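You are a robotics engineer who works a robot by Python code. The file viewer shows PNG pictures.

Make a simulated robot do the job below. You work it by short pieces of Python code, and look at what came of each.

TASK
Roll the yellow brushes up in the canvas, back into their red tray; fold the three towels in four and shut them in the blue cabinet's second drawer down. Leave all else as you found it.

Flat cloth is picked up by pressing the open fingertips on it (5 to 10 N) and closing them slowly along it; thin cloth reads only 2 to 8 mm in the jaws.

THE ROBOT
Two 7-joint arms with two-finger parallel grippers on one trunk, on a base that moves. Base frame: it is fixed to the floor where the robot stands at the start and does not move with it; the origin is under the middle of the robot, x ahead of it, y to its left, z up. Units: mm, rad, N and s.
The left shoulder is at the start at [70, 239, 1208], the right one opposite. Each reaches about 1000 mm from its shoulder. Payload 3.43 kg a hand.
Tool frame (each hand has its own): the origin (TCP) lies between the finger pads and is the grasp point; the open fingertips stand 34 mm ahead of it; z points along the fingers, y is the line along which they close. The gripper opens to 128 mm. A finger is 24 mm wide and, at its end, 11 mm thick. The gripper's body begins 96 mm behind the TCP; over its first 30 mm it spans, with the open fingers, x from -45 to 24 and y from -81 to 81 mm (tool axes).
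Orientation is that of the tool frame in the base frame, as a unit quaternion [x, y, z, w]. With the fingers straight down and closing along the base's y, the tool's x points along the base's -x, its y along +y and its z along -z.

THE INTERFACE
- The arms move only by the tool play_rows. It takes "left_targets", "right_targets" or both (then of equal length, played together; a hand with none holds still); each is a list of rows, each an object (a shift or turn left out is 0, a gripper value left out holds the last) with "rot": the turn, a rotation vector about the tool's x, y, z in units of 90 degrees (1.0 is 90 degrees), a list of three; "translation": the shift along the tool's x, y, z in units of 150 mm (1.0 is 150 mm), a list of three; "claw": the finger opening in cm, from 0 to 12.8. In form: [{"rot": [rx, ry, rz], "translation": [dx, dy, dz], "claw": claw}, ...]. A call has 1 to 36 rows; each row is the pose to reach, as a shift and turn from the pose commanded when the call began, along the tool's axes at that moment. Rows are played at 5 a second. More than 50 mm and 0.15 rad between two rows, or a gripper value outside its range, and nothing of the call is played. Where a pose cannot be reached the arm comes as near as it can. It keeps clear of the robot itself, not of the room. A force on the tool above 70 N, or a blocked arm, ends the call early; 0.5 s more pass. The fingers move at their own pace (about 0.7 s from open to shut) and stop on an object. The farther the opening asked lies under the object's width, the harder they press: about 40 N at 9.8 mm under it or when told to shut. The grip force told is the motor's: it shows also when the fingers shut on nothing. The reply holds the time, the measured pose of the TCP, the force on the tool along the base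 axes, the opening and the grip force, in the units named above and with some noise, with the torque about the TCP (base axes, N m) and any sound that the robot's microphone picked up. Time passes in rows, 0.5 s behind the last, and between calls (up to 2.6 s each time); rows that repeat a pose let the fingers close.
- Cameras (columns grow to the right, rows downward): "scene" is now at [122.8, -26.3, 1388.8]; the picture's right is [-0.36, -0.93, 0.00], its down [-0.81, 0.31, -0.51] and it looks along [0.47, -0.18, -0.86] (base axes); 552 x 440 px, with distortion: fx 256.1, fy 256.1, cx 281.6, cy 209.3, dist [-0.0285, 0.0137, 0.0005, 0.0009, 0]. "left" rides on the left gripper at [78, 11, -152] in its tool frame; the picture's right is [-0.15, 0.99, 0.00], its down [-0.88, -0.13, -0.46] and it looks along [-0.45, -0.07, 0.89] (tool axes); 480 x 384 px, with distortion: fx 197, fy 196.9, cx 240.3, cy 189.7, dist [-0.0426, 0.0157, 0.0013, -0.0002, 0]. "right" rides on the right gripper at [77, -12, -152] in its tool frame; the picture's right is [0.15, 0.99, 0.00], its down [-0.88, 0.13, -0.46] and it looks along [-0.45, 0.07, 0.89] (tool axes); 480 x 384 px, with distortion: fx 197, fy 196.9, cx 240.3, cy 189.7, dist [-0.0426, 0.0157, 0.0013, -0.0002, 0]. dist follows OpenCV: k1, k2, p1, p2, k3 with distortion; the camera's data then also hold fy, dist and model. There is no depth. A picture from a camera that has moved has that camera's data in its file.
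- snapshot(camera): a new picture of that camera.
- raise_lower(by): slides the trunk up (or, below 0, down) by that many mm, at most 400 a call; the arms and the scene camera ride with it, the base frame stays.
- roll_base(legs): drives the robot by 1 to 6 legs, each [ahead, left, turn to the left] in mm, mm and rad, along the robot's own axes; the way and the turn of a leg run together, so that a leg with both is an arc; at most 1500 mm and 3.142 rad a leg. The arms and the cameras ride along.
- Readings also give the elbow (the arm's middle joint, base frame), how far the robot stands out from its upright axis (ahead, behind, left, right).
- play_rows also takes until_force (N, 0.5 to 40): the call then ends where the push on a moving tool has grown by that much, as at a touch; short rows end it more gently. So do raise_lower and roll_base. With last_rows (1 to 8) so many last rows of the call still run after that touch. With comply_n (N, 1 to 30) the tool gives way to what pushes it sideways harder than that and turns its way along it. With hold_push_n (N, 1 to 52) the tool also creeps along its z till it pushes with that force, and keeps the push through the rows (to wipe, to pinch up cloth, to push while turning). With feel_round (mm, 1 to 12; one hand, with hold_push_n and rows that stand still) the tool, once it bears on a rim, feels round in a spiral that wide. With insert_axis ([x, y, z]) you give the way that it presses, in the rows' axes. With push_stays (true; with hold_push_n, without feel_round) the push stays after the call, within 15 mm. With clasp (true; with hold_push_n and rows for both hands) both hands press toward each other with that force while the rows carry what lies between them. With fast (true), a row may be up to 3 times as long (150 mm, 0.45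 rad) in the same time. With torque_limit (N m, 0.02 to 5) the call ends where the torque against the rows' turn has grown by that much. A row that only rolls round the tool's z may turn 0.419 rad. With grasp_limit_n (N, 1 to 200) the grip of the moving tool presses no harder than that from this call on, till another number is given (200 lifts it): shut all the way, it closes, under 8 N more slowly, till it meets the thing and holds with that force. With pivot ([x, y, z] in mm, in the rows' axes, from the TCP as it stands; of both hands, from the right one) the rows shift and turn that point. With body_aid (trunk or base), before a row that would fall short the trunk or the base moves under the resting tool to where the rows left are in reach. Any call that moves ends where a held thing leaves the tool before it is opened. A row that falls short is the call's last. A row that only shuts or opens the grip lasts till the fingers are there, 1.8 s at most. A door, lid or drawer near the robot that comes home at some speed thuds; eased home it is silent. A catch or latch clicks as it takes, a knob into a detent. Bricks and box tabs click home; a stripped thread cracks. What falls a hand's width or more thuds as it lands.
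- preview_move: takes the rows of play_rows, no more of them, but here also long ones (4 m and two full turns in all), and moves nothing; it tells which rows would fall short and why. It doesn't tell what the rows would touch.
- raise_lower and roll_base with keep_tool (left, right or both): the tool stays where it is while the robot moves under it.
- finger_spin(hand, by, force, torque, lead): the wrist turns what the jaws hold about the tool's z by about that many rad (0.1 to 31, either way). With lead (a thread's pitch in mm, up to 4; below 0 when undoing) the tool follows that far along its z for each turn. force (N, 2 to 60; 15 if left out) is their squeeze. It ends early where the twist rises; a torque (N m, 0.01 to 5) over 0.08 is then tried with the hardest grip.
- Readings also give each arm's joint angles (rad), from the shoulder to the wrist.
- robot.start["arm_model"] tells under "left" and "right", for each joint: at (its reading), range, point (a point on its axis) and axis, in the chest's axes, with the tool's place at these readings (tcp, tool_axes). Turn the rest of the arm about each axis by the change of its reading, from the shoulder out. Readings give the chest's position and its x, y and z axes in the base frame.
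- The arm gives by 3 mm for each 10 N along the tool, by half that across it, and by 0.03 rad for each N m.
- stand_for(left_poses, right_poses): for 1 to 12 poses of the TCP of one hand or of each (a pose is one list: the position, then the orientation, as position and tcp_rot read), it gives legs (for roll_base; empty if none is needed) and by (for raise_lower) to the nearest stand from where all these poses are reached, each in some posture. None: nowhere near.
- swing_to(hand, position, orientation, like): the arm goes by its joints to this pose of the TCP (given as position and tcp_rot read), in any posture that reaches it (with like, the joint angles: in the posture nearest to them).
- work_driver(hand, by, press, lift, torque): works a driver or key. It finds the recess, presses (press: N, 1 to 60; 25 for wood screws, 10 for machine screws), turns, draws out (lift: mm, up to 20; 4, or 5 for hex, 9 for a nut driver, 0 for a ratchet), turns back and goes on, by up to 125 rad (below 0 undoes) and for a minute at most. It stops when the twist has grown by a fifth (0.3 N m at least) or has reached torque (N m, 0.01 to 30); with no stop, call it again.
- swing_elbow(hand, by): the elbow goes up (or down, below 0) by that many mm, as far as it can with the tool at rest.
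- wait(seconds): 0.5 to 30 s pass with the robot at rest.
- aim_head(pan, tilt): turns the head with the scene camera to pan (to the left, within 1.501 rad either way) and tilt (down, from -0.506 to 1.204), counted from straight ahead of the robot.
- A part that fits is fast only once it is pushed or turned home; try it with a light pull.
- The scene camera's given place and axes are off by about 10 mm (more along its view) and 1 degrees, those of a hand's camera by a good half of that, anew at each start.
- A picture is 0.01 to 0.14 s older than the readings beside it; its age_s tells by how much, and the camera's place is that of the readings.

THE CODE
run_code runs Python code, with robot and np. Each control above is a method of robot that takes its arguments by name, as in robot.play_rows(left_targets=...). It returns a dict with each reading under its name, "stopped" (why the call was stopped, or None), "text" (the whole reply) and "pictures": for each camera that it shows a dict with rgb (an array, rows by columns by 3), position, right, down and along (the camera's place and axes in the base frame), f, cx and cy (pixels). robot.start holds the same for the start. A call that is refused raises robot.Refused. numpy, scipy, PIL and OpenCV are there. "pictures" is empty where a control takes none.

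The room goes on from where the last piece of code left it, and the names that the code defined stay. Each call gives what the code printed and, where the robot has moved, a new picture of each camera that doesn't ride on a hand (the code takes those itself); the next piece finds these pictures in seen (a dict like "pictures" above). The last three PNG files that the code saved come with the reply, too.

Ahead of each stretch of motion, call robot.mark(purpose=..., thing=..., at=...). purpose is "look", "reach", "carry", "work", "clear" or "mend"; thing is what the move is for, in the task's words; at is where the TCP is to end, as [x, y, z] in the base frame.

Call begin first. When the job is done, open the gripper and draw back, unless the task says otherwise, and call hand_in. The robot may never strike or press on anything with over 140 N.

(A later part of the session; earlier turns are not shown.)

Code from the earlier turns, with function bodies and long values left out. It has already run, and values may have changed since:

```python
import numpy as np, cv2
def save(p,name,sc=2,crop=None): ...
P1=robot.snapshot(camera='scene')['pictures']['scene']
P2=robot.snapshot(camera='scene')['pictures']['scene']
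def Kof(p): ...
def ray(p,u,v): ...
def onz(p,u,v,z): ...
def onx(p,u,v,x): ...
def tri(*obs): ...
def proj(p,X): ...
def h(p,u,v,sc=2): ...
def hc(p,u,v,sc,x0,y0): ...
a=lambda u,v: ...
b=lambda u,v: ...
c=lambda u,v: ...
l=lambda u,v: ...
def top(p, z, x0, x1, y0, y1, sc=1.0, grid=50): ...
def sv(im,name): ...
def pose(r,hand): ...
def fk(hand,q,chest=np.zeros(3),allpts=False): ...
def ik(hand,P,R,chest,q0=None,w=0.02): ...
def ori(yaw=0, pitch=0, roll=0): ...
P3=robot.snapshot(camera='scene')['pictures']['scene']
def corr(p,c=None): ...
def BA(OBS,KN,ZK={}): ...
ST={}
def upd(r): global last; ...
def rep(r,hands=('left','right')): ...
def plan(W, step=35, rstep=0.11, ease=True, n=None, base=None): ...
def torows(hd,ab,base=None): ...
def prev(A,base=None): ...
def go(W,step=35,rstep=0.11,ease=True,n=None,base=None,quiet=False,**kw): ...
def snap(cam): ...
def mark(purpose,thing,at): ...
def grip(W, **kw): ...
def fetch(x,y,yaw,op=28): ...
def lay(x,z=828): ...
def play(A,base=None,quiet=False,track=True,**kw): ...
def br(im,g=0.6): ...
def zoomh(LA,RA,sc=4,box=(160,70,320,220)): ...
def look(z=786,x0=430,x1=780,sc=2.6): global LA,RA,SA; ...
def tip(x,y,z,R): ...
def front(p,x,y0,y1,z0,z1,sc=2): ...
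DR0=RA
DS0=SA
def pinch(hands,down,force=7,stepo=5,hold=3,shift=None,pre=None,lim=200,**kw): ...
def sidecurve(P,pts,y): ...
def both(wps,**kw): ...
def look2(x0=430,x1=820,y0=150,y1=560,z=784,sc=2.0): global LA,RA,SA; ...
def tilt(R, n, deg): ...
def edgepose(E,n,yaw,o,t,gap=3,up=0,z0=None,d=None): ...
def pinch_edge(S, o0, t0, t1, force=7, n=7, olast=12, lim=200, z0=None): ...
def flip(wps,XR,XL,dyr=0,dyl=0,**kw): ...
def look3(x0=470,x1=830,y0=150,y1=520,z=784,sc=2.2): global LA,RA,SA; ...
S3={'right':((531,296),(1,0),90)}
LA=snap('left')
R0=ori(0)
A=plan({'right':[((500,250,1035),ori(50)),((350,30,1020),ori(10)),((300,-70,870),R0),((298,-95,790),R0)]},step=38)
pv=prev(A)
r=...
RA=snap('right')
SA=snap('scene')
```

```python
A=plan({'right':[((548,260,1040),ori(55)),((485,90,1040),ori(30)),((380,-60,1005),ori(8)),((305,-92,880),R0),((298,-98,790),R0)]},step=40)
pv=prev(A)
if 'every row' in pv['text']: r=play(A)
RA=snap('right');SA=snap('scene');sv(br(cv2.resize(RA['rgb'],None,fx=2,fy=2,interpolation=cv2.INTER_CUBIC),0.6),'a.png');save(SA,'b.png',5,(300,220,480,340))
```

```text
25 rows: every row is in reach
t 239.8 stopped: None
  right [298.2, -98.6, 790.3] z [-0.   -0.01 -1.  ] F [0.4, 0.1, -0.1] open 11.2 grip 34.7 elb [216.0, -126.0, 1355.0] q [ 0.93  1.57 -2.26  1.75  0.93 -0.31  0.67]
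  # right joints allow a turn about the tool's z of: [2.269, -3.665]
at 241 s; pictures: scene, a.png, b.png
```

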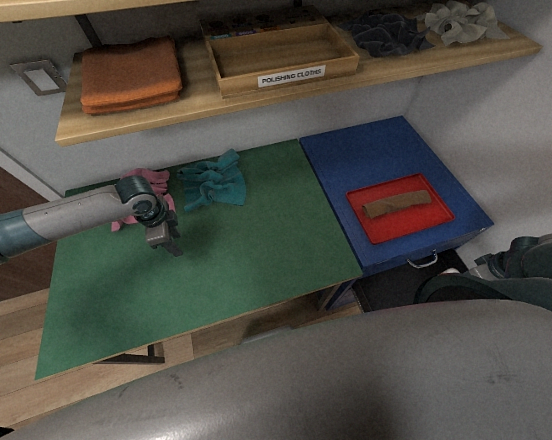

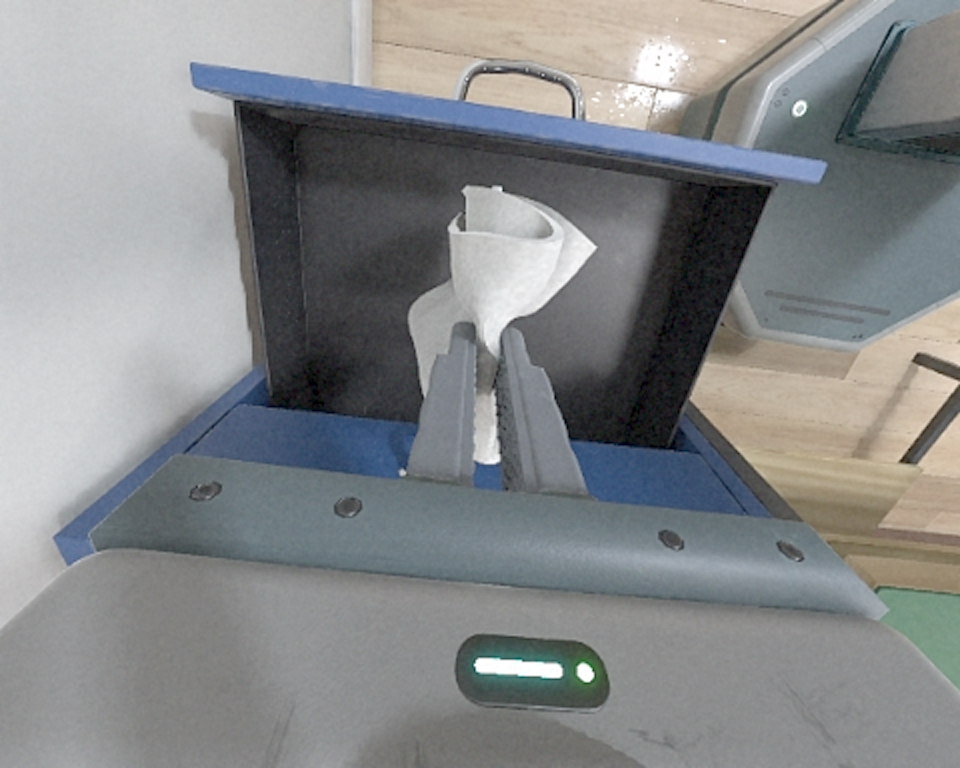

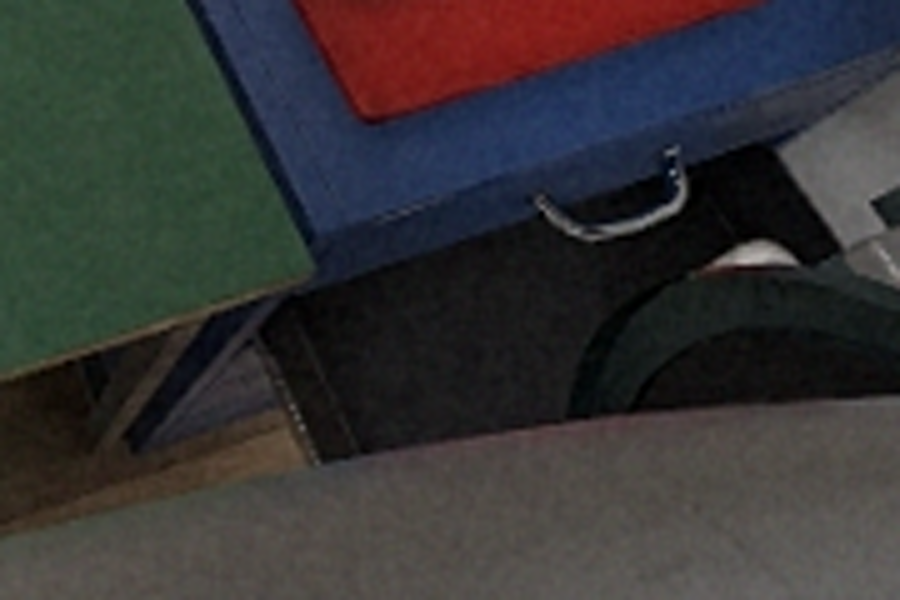

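```python
DR1=RA
for z in(470,480,490): print(z,'floor FR',onz(*h(RA,298,128),z).round(),'FL',onz(*h(RA,713,186),z).round(),'front edge in DR0',onz(*h(DR0,610,200),z).round())
for z in(590,600,612): print(z,'wall top R',onz(*h(RA,236,102),z).round(),'L',onz(*h(RA,775,186),z).round())
print(tri(h(RA,775,186),h(DR0,581,381)),tri(h(RA,820,183),h(DR0,583,408)))
o,d=ray(*hc(SA,722,215,5,300,220));print([(o+d*(z-o[2])/d[2]).round() for z in(470,480,490)])
```

```text
470 floor FR [ 202. -306.  470.] FL [189. 140. 470.] front edge in DR0 [193. -59. 470.]
480 floor FR [ 202. -302.  480.] FL [189. 135. 480.] front edge in DR0 [195. -59. 480.]
490 floor FR [ 202. -297.  490.] FL [190. 130. 490.] front edge in DR0 [196. -59. 490.]
590 wall top R [ 196. -302.  590.] L [189. 127. 590.]
600 wall top R [ 197. -297.  600.] L [190. 121. 600.]
612 wall top R [ 198. -290.  612.] L [191. 112. 612.]
(array([187.64, 134.46, 579.58]), [0.1, 0.1]) (array([180.17, 160.82, 594.06]), [1.1, 1.1])
[array([ 428., -313.,  470.]), array([ 426., -306.,  480.]), array([ 425., -298.,  490.])]
at 241 s; pictures: none, as the robot has not moved
```

```python
def laydown(zf,x=300,yend=60,step=24):
    w=[]
    for dy,hh,t in((-210,200,0),(-170,165,2),(-110,120,4),(-60,72,6),(-20,34,8),(0,17,8)):
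        R=tilt(ori(0),(0,-1),t) if t else ori(0);w.append((tip(x,yend+dy,zf+hh,R),R))
    A=plan({'right':w},step=step);pv=prev(A)
    if 'every row' in pv['text']: return play(A)
mark('carry','white towel',(300,65,529))
r=laydown(478)
RA=snap('right');SA=snap('scene');sv(br(cv2.resize(RA['rgb'],None,fx=2,fy=2,interpolation=cv2.INTER_CUBIC),0.8),'a.png');save(SA,'b.png',5,(300,220,480,340))
```

```text
20 rows: every row is in reach
t 245.5 stopped: None
  right [300.8, 64.2, 529.9] z [-0.   -0.14 -0.99] F [0.5, -0.9, 1.8] open 11.2 grip 34.4 elb [227.0, 2.0, 1081.0] q [ 0.05  0.85 -1.39  1.24  0.32 -0.57  1.16]
  # right joints allow a turn about the tool's z of: [4.189, -5.236]
at 246 s; pictures: scene, a.png, b.png
```

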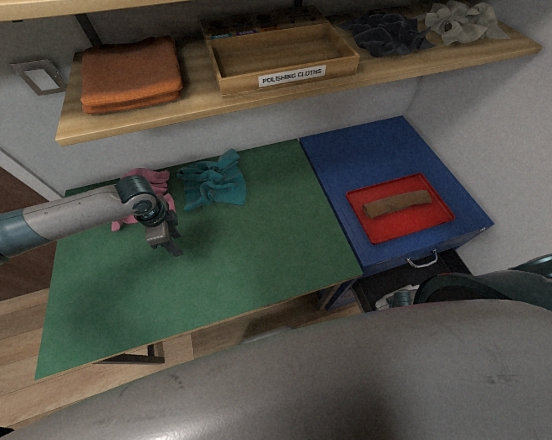

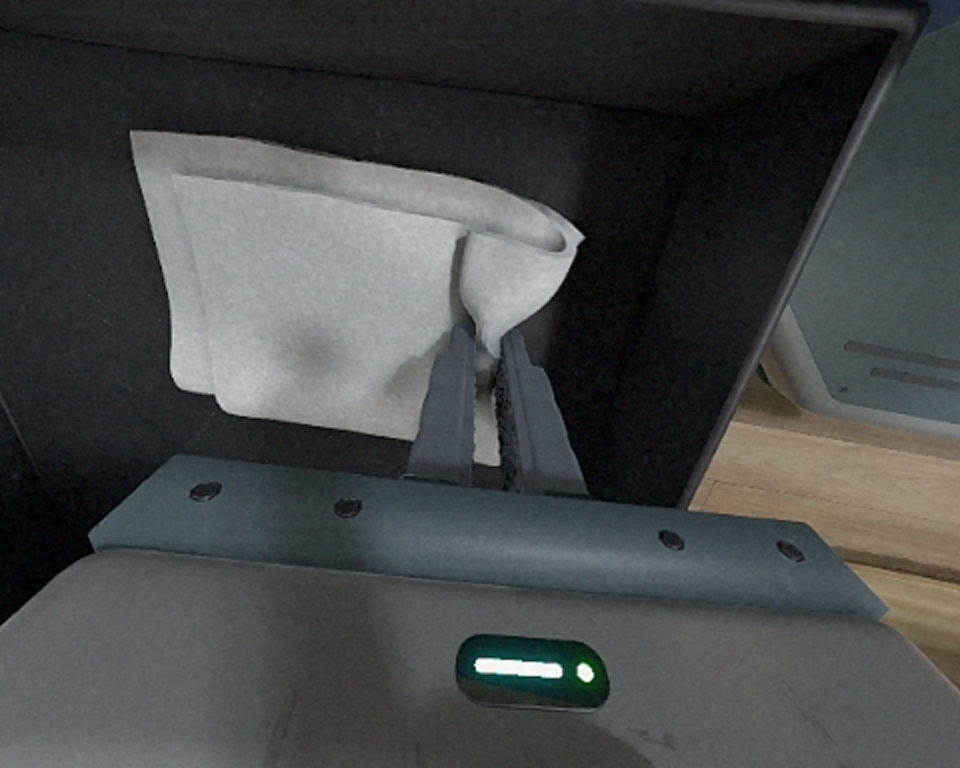

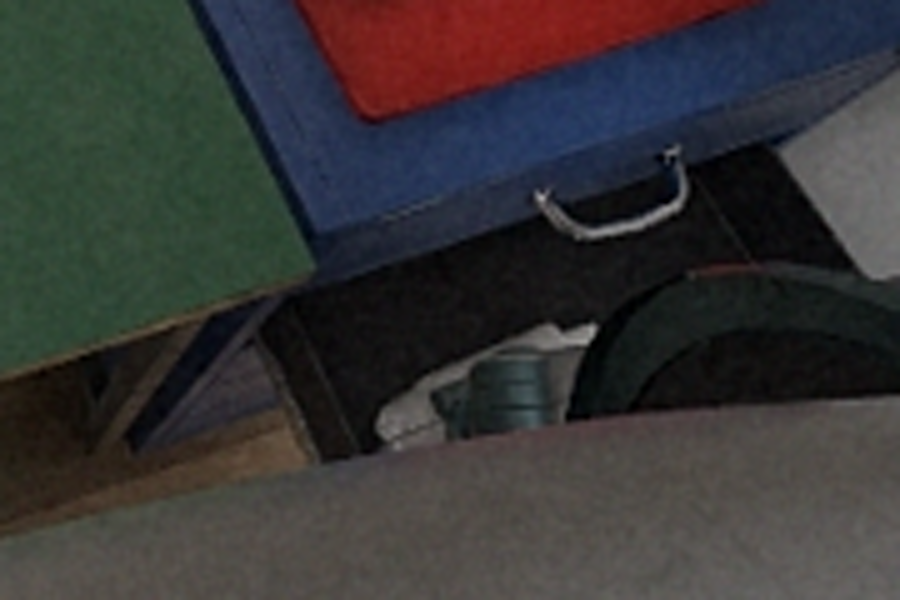

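```python
def release_drawer():
    p=ST['right']['p'].copy();R=ST['right']['R']
    mark('clear','towel',p+[0,-20,150])
    play({'right':[(p+[0,2,3],R,24),(p+[0,6,7],R,40),(p+[0,9,12],R,56),(p+[0,10,20],R,58),(p+[0,10,38],R,58)]},quiet=True)
    return go({'right':[(p+[5,-20,160],ori(0))]},step=30)
r=release_drawer()
RA=snap('right');SA=snap('scene');LA=snap('left');sv(br(cv2.resize(RA['rgb'],None,fx=2,fy=2,interpolation=cv2.INTER_CUBIC),0.8),'a.png');sv(top(RA,492,180,440,-200,160,2.5),'b.png')
save(LA,'c.png',2)
```

```text
t 248.8 stopped: None
  right [305.9, 45.0, 689.6] z [ 0.  0. -1.] F [0.1, 0.7, 0.2] open 56.4 grip 0.1 elb [222.0, -94.0, 1224.0] q [ 0.06  1.25 -1.38  1.78  0.45 -0.58  1.14]
  # right joints allow a turn about the tool's z of: [4.189, -4.887]
at 249 s; pictures: scene, a.png, b.png, c.png
```

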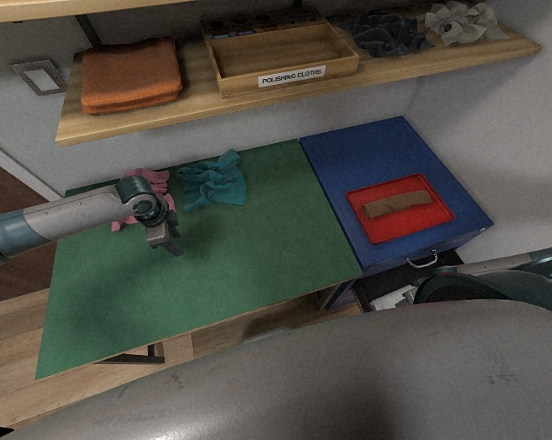

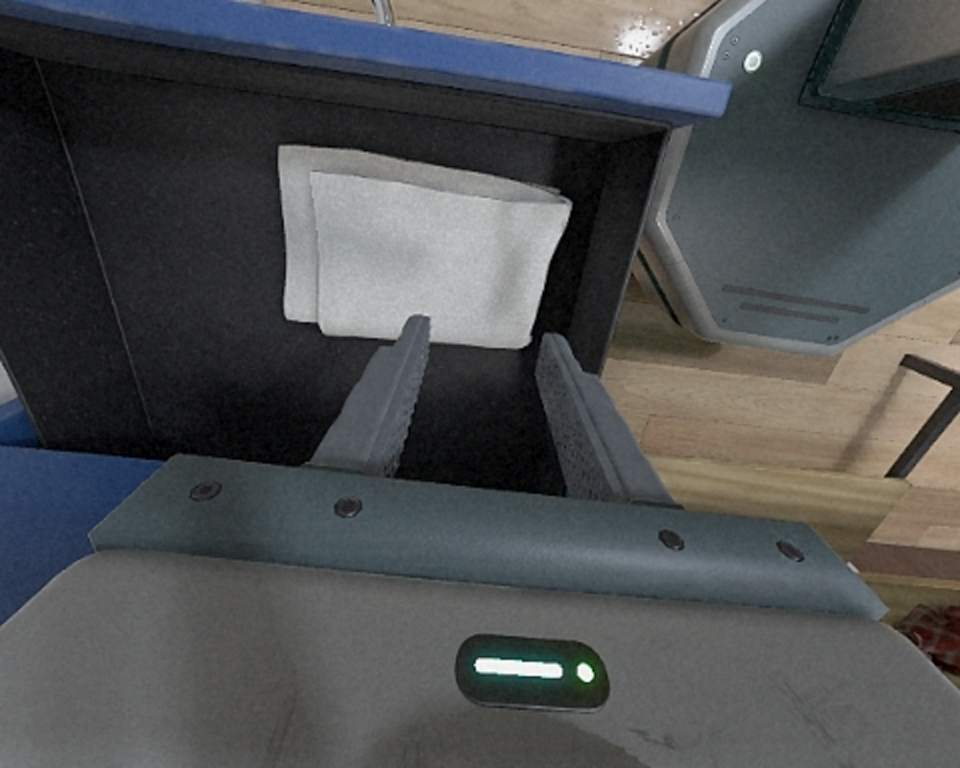

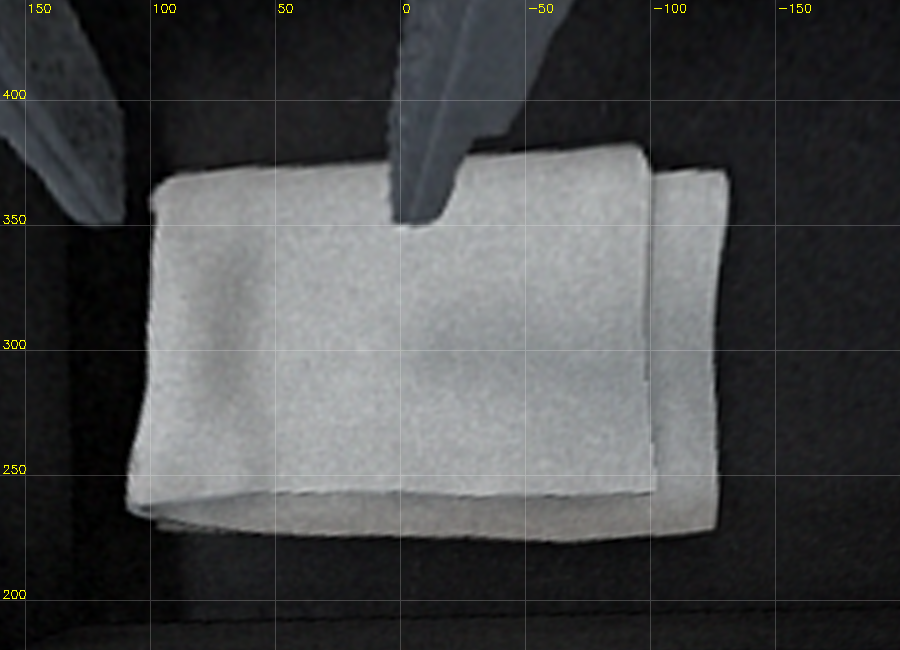

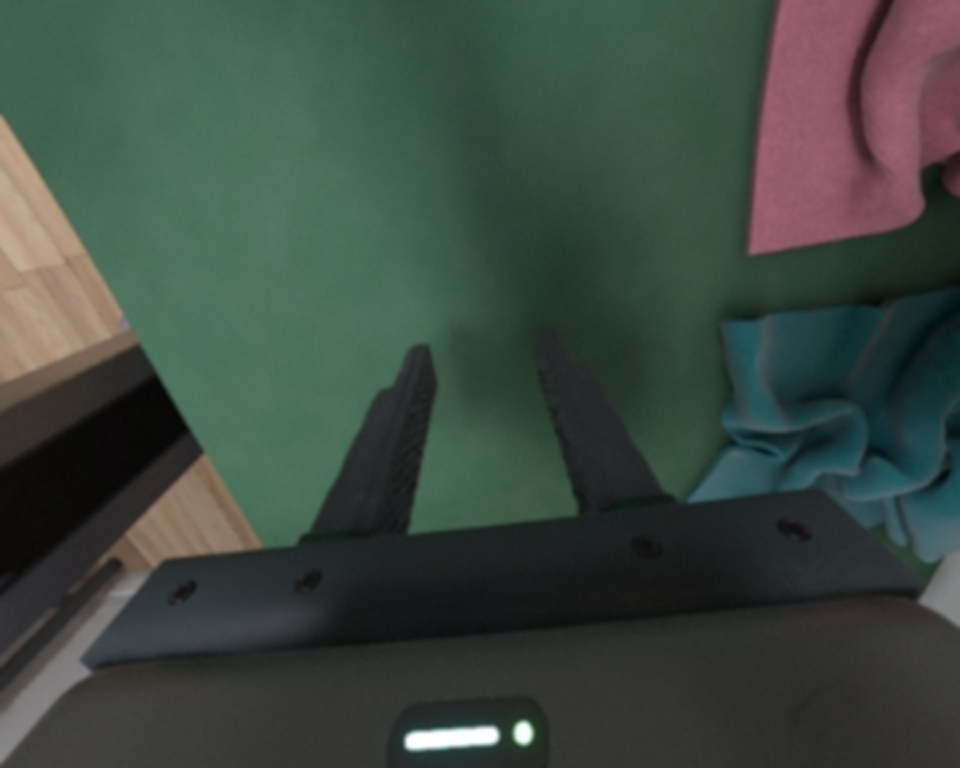

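```python
mark('reach','teal towel',(795,513,818))
A=plan({'right':[((325,30,860),ori(15),50),((500,170,885),ori(45),42),((752,515,868),ori(68),42)],
        'left':[((665,724,880),ori(-90),48),((700,718,880),ori(-90),44),((775,705,878),ori(-90),42)]},step=44)
pv=prev(A)
if 'every row' in pv['text']: r=play(A)
RA=snap('right');LA0=LA;LA=snap('left');SA=snap('scene');sv(br(cv2.resize(RA['rgb'],None,fx=2,fy=2,interpolation=cv2.INTER_CUBIC),0.75),'a.png');sv(br(cv2.resize(LA['rgb'],None,fx=2,fy=2,interpolation=cv2.INTER_CUBIC),0.7),'b.png')
sv(br(np.hstack([top(LA,786,720,980,600,800,3.2),top(RA,784,720,980,440,640,3.2)]),0.7),'c.png')
```

```text
24 rows: every row is in reach
t 254.1 stopped: None
  right [752.7, 515.1, 870.2] z [ 0.  0. -1.] F [0.2, 0.0, -0.3] open 42.5 grip 0.3 elb [552.0, 241.0, 1144.0] q [ 0.94  0.22 -1.29  1.32  0.94 -1.52 -0.16]
  left [775.0, 706.0, 877.6] z [-0. -0. -1.] F [0.0, -0.2, -0.4] open 42.2 grip 0.0 elb [558.0, 948.0, 1217.0] q [ 1.13  0.47 -1.57  1.37  1.21 -1.3  -0.63]
  # left joints allow a turn about the tool's z of: [2.443, -4.538]
  # right joints allow a turn about the tool's z of: [3.84, -2.967]
at 254 s; pictures: scene, a.png, b.png, c.png
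```

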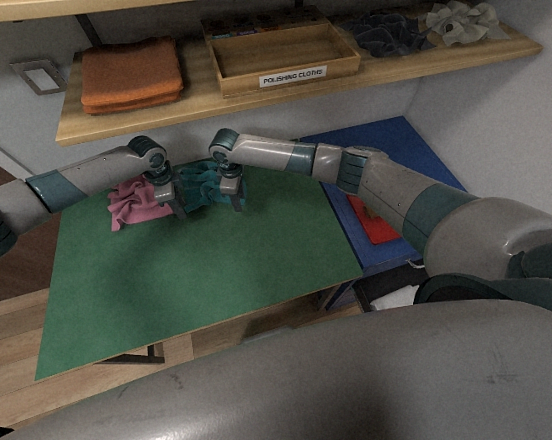

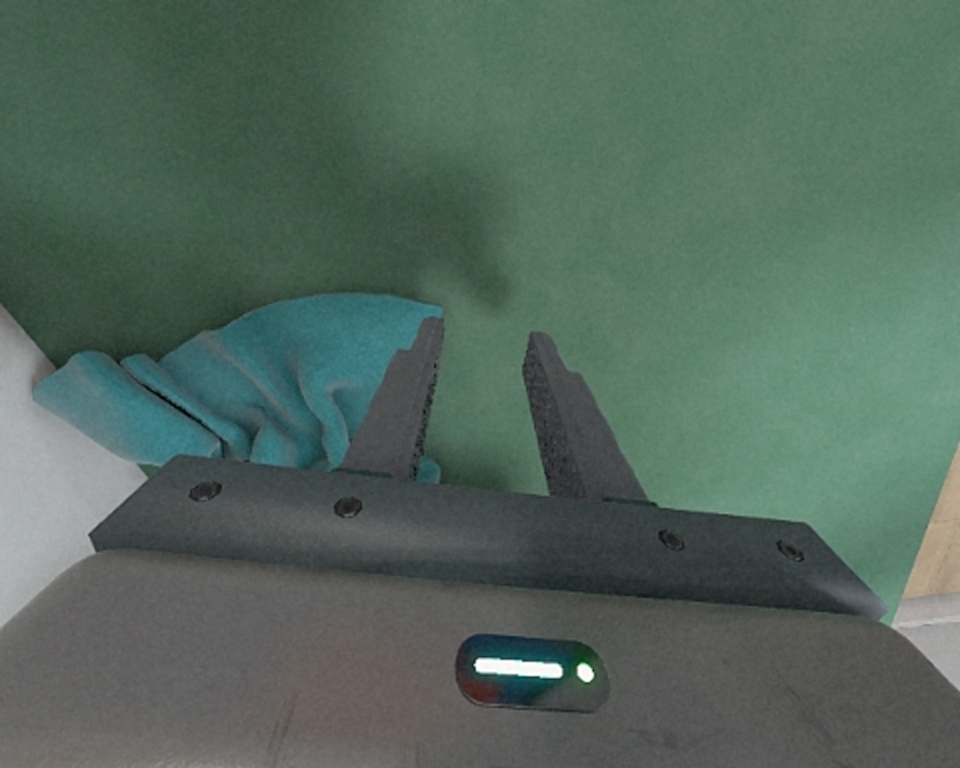

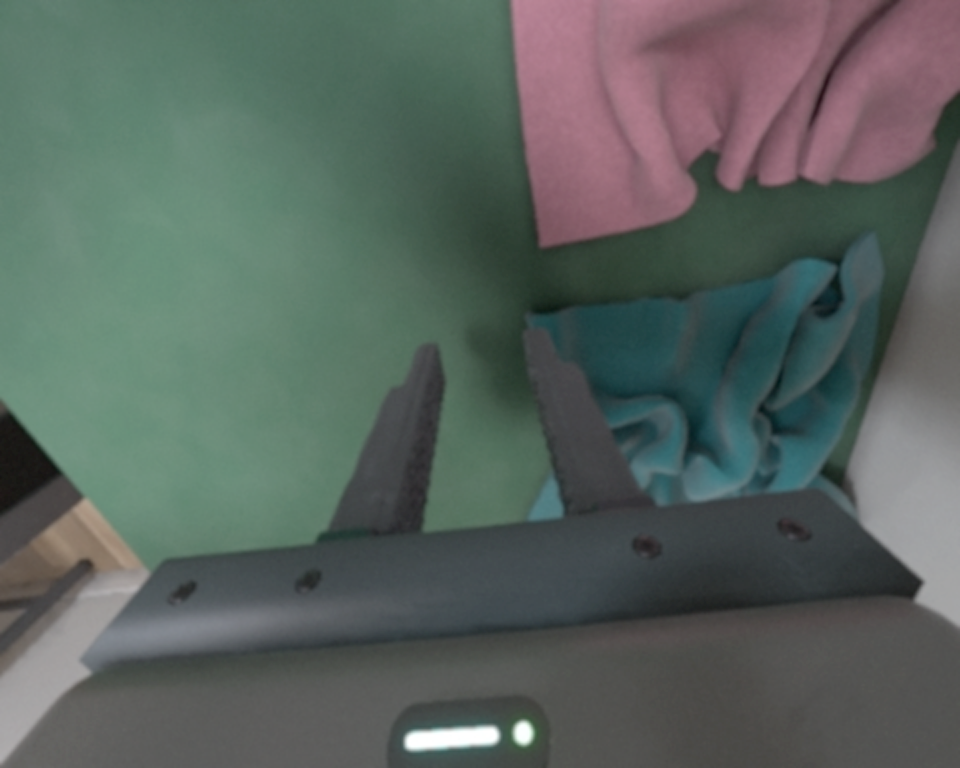

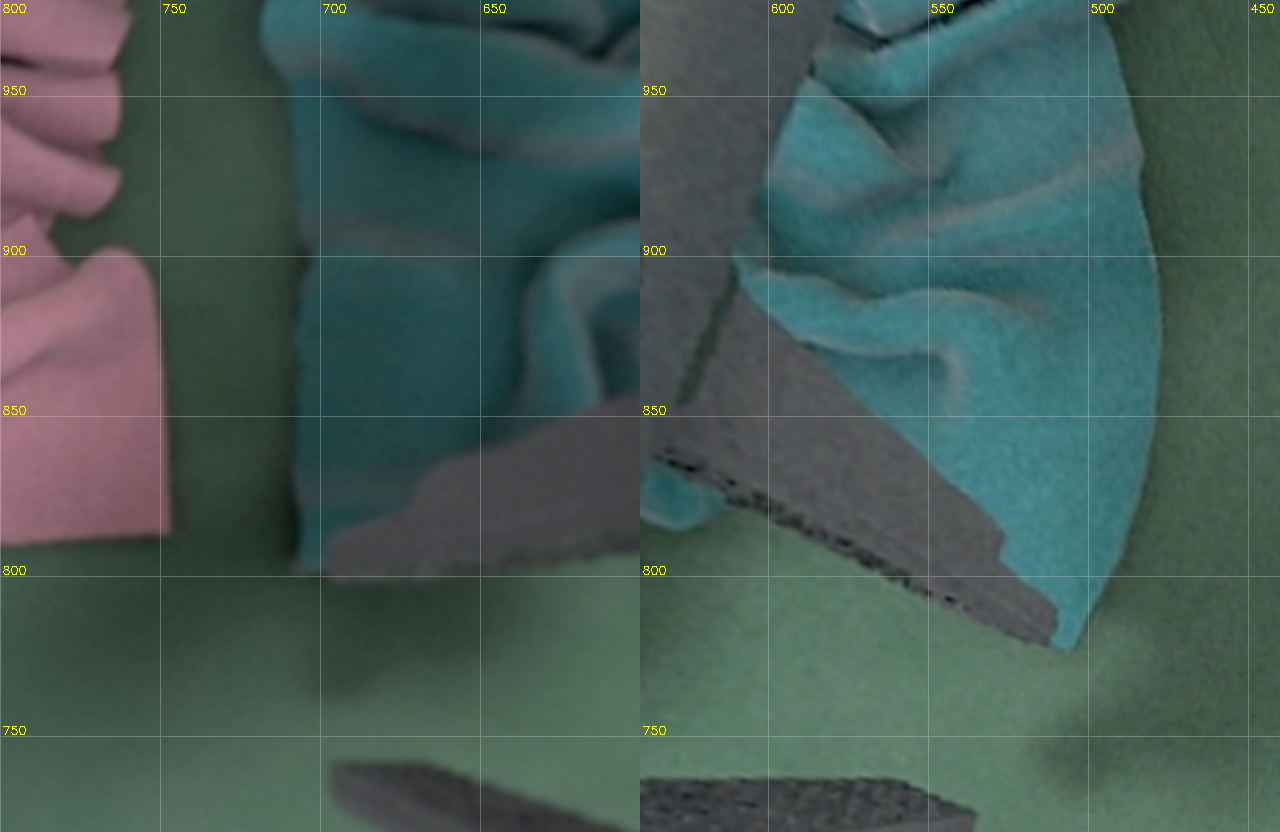

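```python
def around(P,X,half=40,out=420,g=0.55):
    u,v=proj(P,X)[0];d=np.linalg.norm(np.array(X)-P['position']);hp=half*P['f']/d
    M=np.array([[2*hp/out,0,u-hp],[0,2*hp/out,v-hp]])
    im=cv2.warpAffine(P['rgb'],M,(out,out),flags=cv2.INTER_CUBIC|cv2.WARP_INVERSE_MAP)
    return br(im,g)
X=tri(h(LA,527,315),h(LA0,723,323));print(X)
X=X[0]+[15,-15,0]
views=[LA,LA0,corr(P1),corr(P2),corr(P3),DS0]
ims=[around(P,X,80) for P in views]
sv(np.vstack([np.hstack(ims[:3]),np.hstack(ims[3:])]),'a.png')
print(tri(h(LA,572,309),h(LA0,770,316)),tri(h(LA,688,297),h(LA0,884,304)))
```

```text
(array([801.83, 706.2 , 786.81]), [0.7, 0.7])
(array([829.61, 707.75, 790.09]), [0.1, 0.1]) (array([900.6 , 705.92, 790.53]), [0.2, 0.2])
at 254 s; pictures: a.png
```

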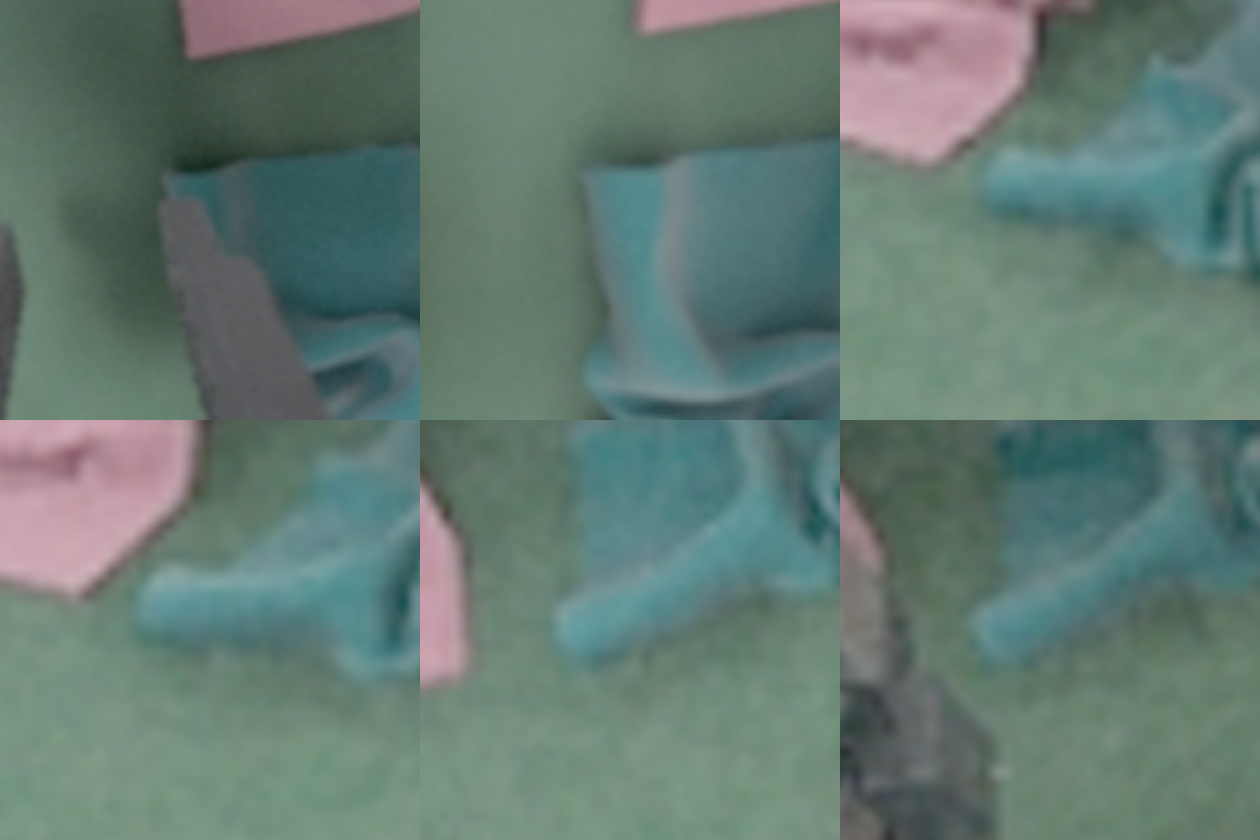

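```python
def pinch(hands,down,force=7,stepo=5,hold=3,lim=200):
    o0=max(ST[hd]['o'] for hd in hands);n=int(np.ceil((o0-10)/stepo));A={}
    for hd in hands:
        p=ST[hd]['p'];R=ST[hd]['R'];z=R[:,2];d=down[hd] if isinstance(down,dict) else down
        rows=[(p+z*d*0.7,R,None)]+[(p+z*d,R,None)]*hold
        for i in range(1,n+1): rows.append((p+z*d,tilt(R,(1,0),0.9*i),ST[hd]['o']+(10-ST[hd]['o'])*i/n))
        rows=[(pp+34*(z-RR[:,2]),RR,c) for pp,RR,c in rows]
        rows+=[rows[-1][:2]+(0,)]*2
        A[hd]=rows
    return play(A,hold_push_n=force,grasp_limit_n=lim)
A=plan({'right':[((794,513,850),ori(65),42),((800,513,824),ori(65))],
        'left':[((814,693,852),ori(-80),44),((818,691,825),ori(-79))]},step=22)
prev(A);r=play(A)
LA=snap('left');sv(br(cv2.resize(LA['rgb'][60:260,140:380],None,fx=4,fy=4,interpolation=cv2.INTER_CUBIC),0.6),'b.png')
mark('work','teal towel',(800,513,817))
r=pinch(['right','left'],6.5)
RA=snap('right');LA=snap('left');sv(br(zoomh(LA,RA),0.85),'a.png')
```

```text
5 rows: every row is in reach
t 256.6 stopped: None
  right [800.1, 512.0, 825.5] z [ 0. -0. -1.] F [-0.1, -0.1, 0.5] open 42.5 grip 0.1 elb [556.0, 285.0, 1144.0] q [ 0.94  0.12 -1.28  0.99  0.93 -1.39 -0.29]
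  left [818.2, 691.5, 824.9] z [ 0. -0. -1.] F [0.3, -0.4, 0.0] open 44.9 grip 0.0 elb [568.0, 887.0, 1192.0] q [ 1.08  0.32 -1.56  1.04  1.22 -1.21 -0.61]
  # left joints allow a turn about the tool's z of: [2.269, -4.363]
  # right joints allow a turn about the tool's z of: [3.84, -2.793]
t 260.0 stopped: None
  right [796.8, 512.7, 816.8] z [ 0.11 -0.   -0.99] F [0.7, -0.1, 7.0] open 4.8 grip 40.0 elb [546.0, 269.0, 1131.0] q [ 0.91  0.15 -1.3   1.1   0.82 -1.33 -0.2 ]
  left [815.9, 691.1, 816.3] z [ 0.12 -0.01 -0.99] F [3.1, 1.6, 6.9] open 5.1 grip 40.4 elb [557.0, 905.0, 1184.0] q [ 1.05  0.36 -1.58  1.15  1.09 -1.13 -0.48]
  # left joints allow a turn about the tool's z of: [2.618, -4.363]
  # right joints allow a turn about the tool's z of: [3.665, -2.967]
at 260 s; pictures: scene, b.png, a.png
```

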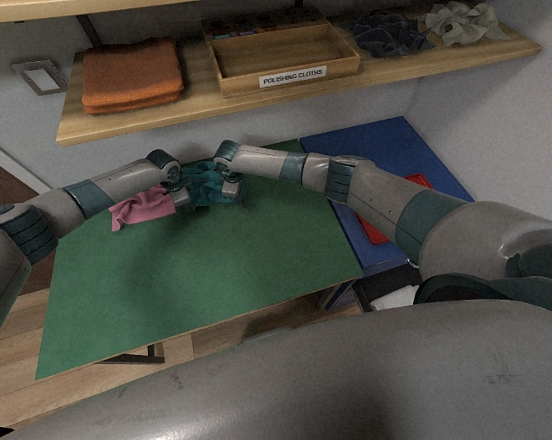

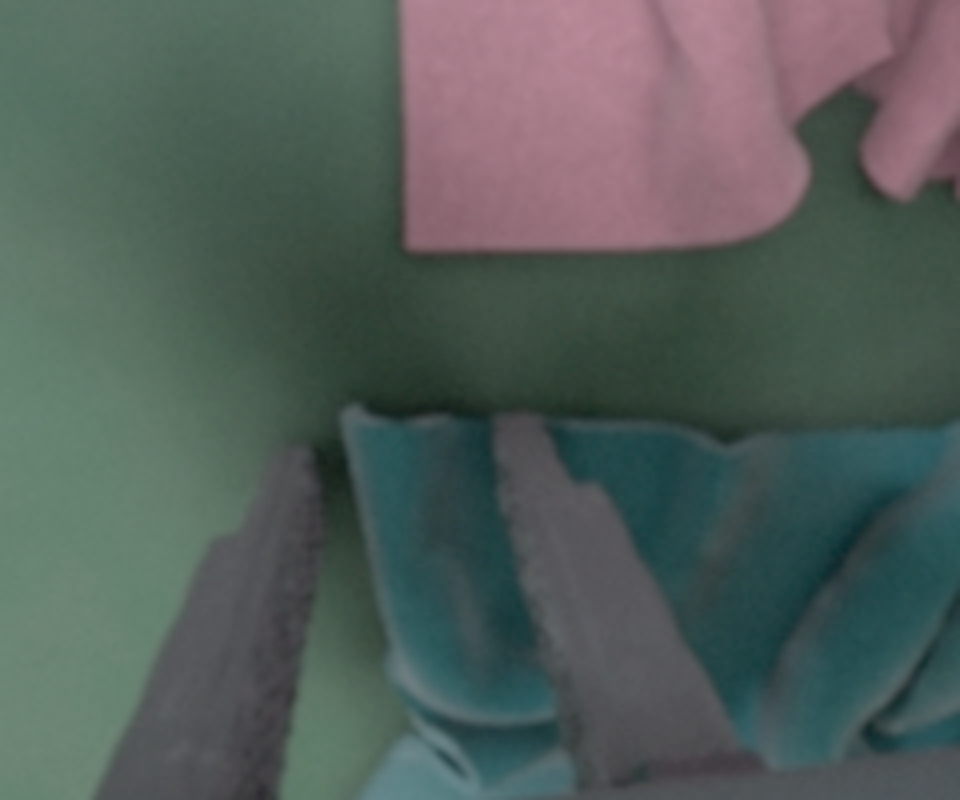

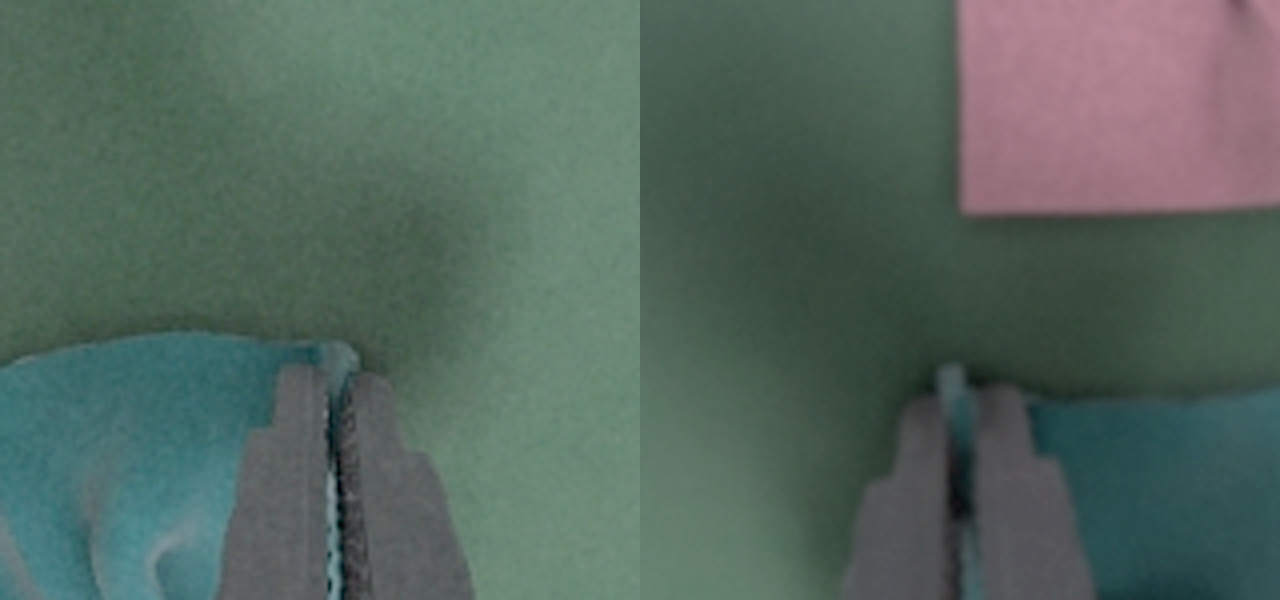

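```python
mark('work','teal towel',(545,440,1130))
A=plan({'right':[((772,505,835),ori(72,4)),((690,478,860),ori(85)),((595,455,965),ori(90)),((545,438,1130),ori(90))],
        'left':[((790,688,835),ori(-83,4)),((695,676,860),ori(-90)),((595,668,965),ori(-90)),((545,668,1130),ori(-90))]},step=30)
pv=prev(A)
if 'every row' in pv['text']: r=play(A)
look2(430,900,330,780,sc=1.8);save(SA,'c.png',6,(110,130,330,290))
```

```text
19 rows: every row is in reach
t 264.4 stopped: None
  right [544.7, 435.8, 1127.7] z [ 0.    0.01 -1.  ] F [0.2, 0.1, -0.3] open 4.4 grip 39.6 elb [576.0, 103.0, 1308.0] q [ 1.34  0.56 -1.38  2.36  1.47 -1.75  0.21]
  left [545.3, 667.9, 1127.1] z [-0.01  0.01 -1.  ] F [0.3, -0.2, -0.3] open 4.8 grip 39.7 elb [563.0, 1001.0, 1320.0] q [ 1.37  0.61 -1.42  2.37  1.49 -1.72  0.16]
  # left joints allow a turn about the tool's z of: [3.142, -2.793]
  # right joints allow a turn about the tool's z of: [2.793, -3.142]
at 265 s; pictures: scene, b.png, a.png, c.png
```

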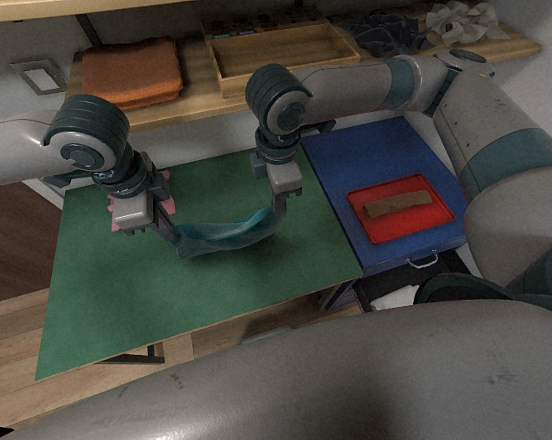

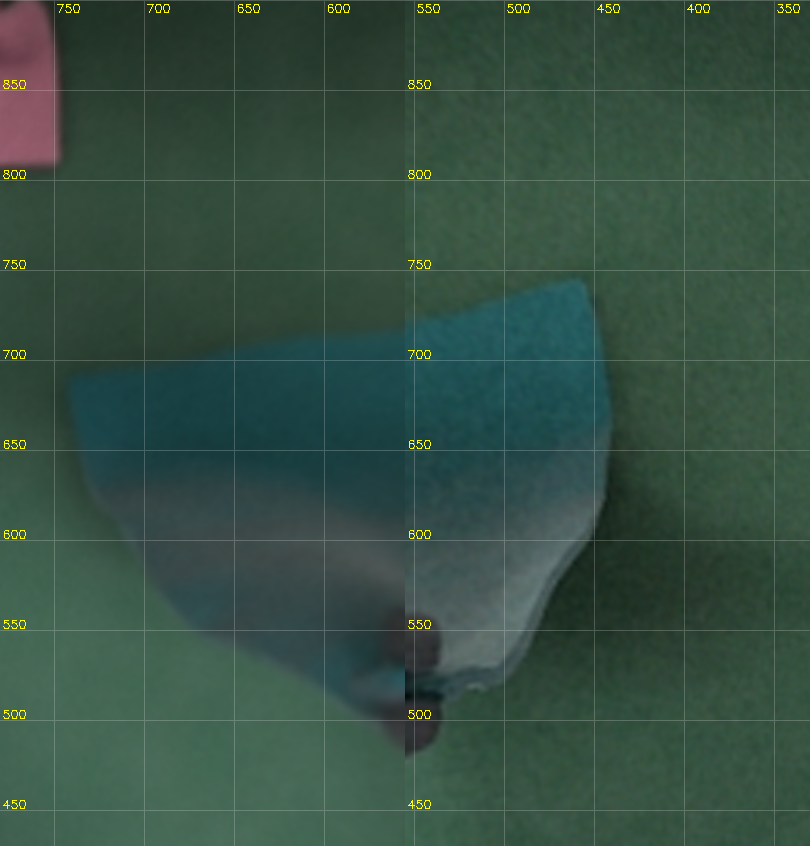

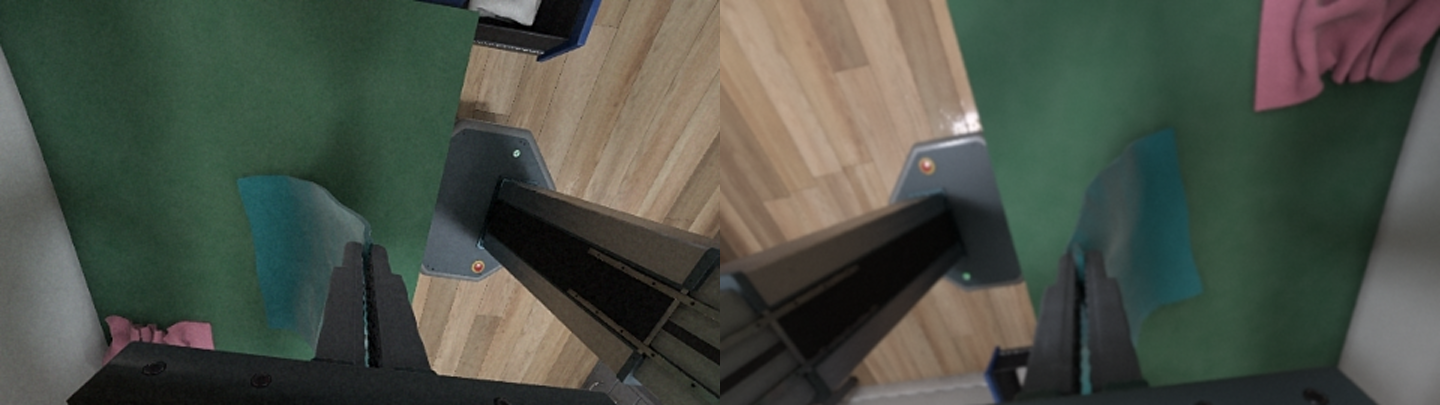

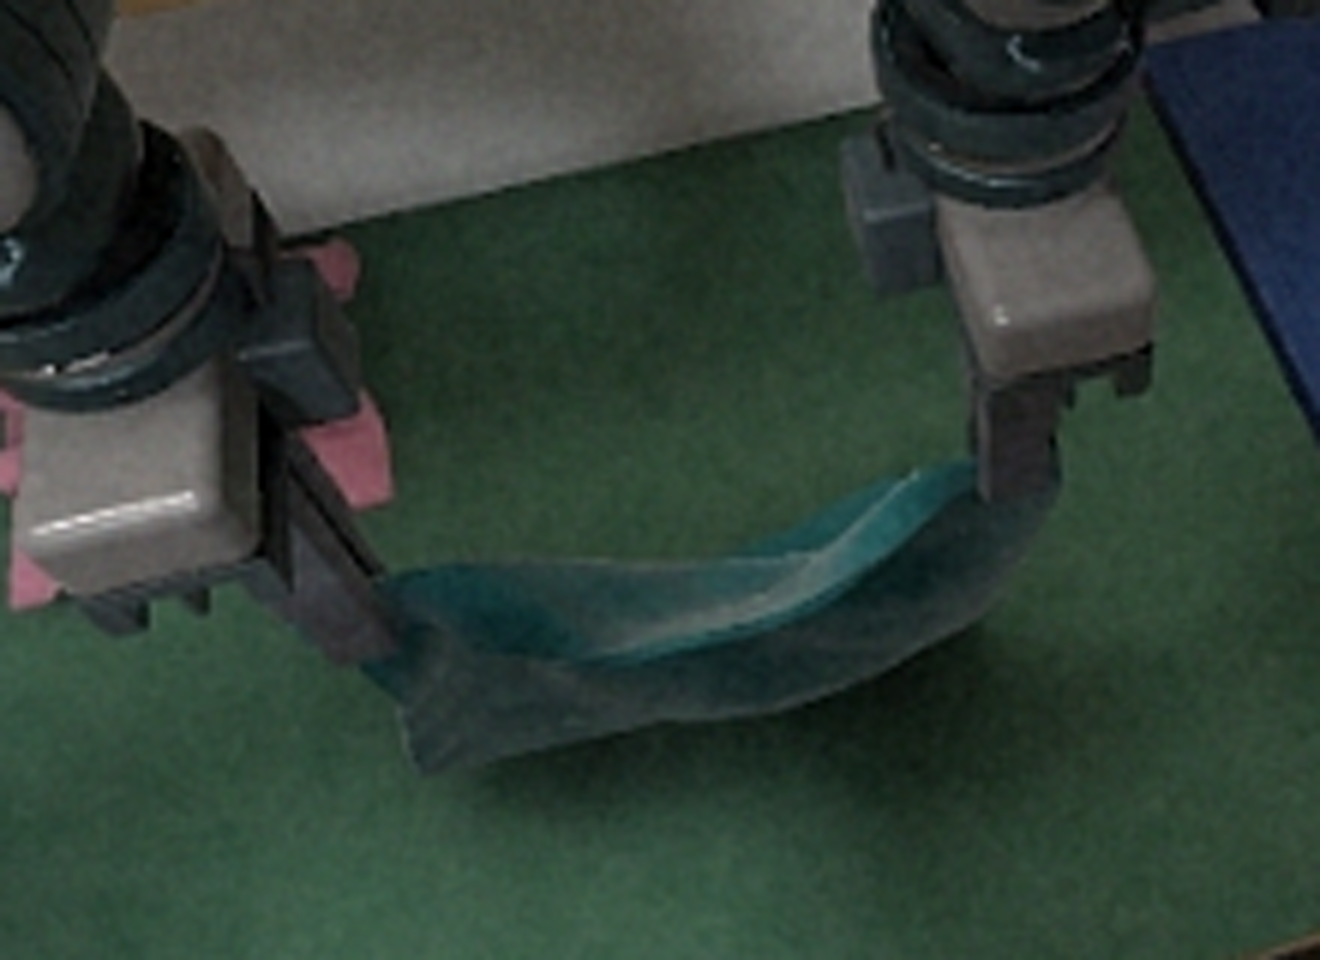

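```python
def setframe(cr,cl):
    global FC,Fa,Fe,Fyaw
    cr=np.array(cr,float);cl=np.array(cl,float);FC=(cr+cl)/2;Fe=(cl-cr)/np.linalg.norm(cl-cr);Fa=np.array([Fe[1],-Fe[0]]);Fyaw=np.degrees(np.arctan2(Fa[1],Fa[0]));print('frame',FC,Fyaw,np.linalg.norm(cl-cr))
def fpose(hd,s_,lat,hh,pt):
    R=ori((90 if hd=='right' else -90)+Fyaw)
    if pt: R=tilt(R,Fa,pt)
    xy=FC+s_*Fa+lat*Fe
    return np.array([xy[0],xy[1],781+hh])-34*R[:,2],R
def fgo(wr,wl,lat=(-128,128),**kw):
    A=plan({'right':[fpose('right',a_,lat[0],b_,c_) for a_,b_,c_ in wr],'left':[fpose('left',a_,lat[1],b_,c_) for a_,b_,c_ in wl]},**kw);pv=prev(A)
    if 'every row' in pv['text']: return play(A)
setframe((745,457),(690,742))
mark('work','teal towel',(509,431,1030))
r=fgo([(-222,268,0),(-238,215,0)],[(-205,258,-5),(-236,197,-10)],lat=(-127,124),step=18)
look2(420,820,360,800,sc=1.9)
```

```text
frame [717.5 599.5] 10.922804719869262 290.25850547399983
11 rows: every row is in reach
t 267.8 stopped: None
  right [507.5, 428.5, 1027.7] z [-0.  0. -1.] F [0.2, 0.2, 0.4] open 4.1 grip 40.2 elb [548.0, 93.0, 1239.0] q [ 1.16  0.59 -1.54  2.4   1.19 -1.68  0.03]
  left [467.6, 678.2, 1009.9] z [-0.17 -0.03 -0.98] F [0.4, -0.4, 0.0] open 4.8 grip 40.4 elb [519.0, 1023.0, 1232.0] q [ 1.11  0.67 -1.56  2.4   1.29 -1.59  0.33]
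  # left joints allow a turn about the tool's z of: [3.316, -2.793]
  # right joints allow a turn about the tool's z of: [3.142, -3.142]
at 268 s; pictures: scene, b.png, a.png, c.png
```

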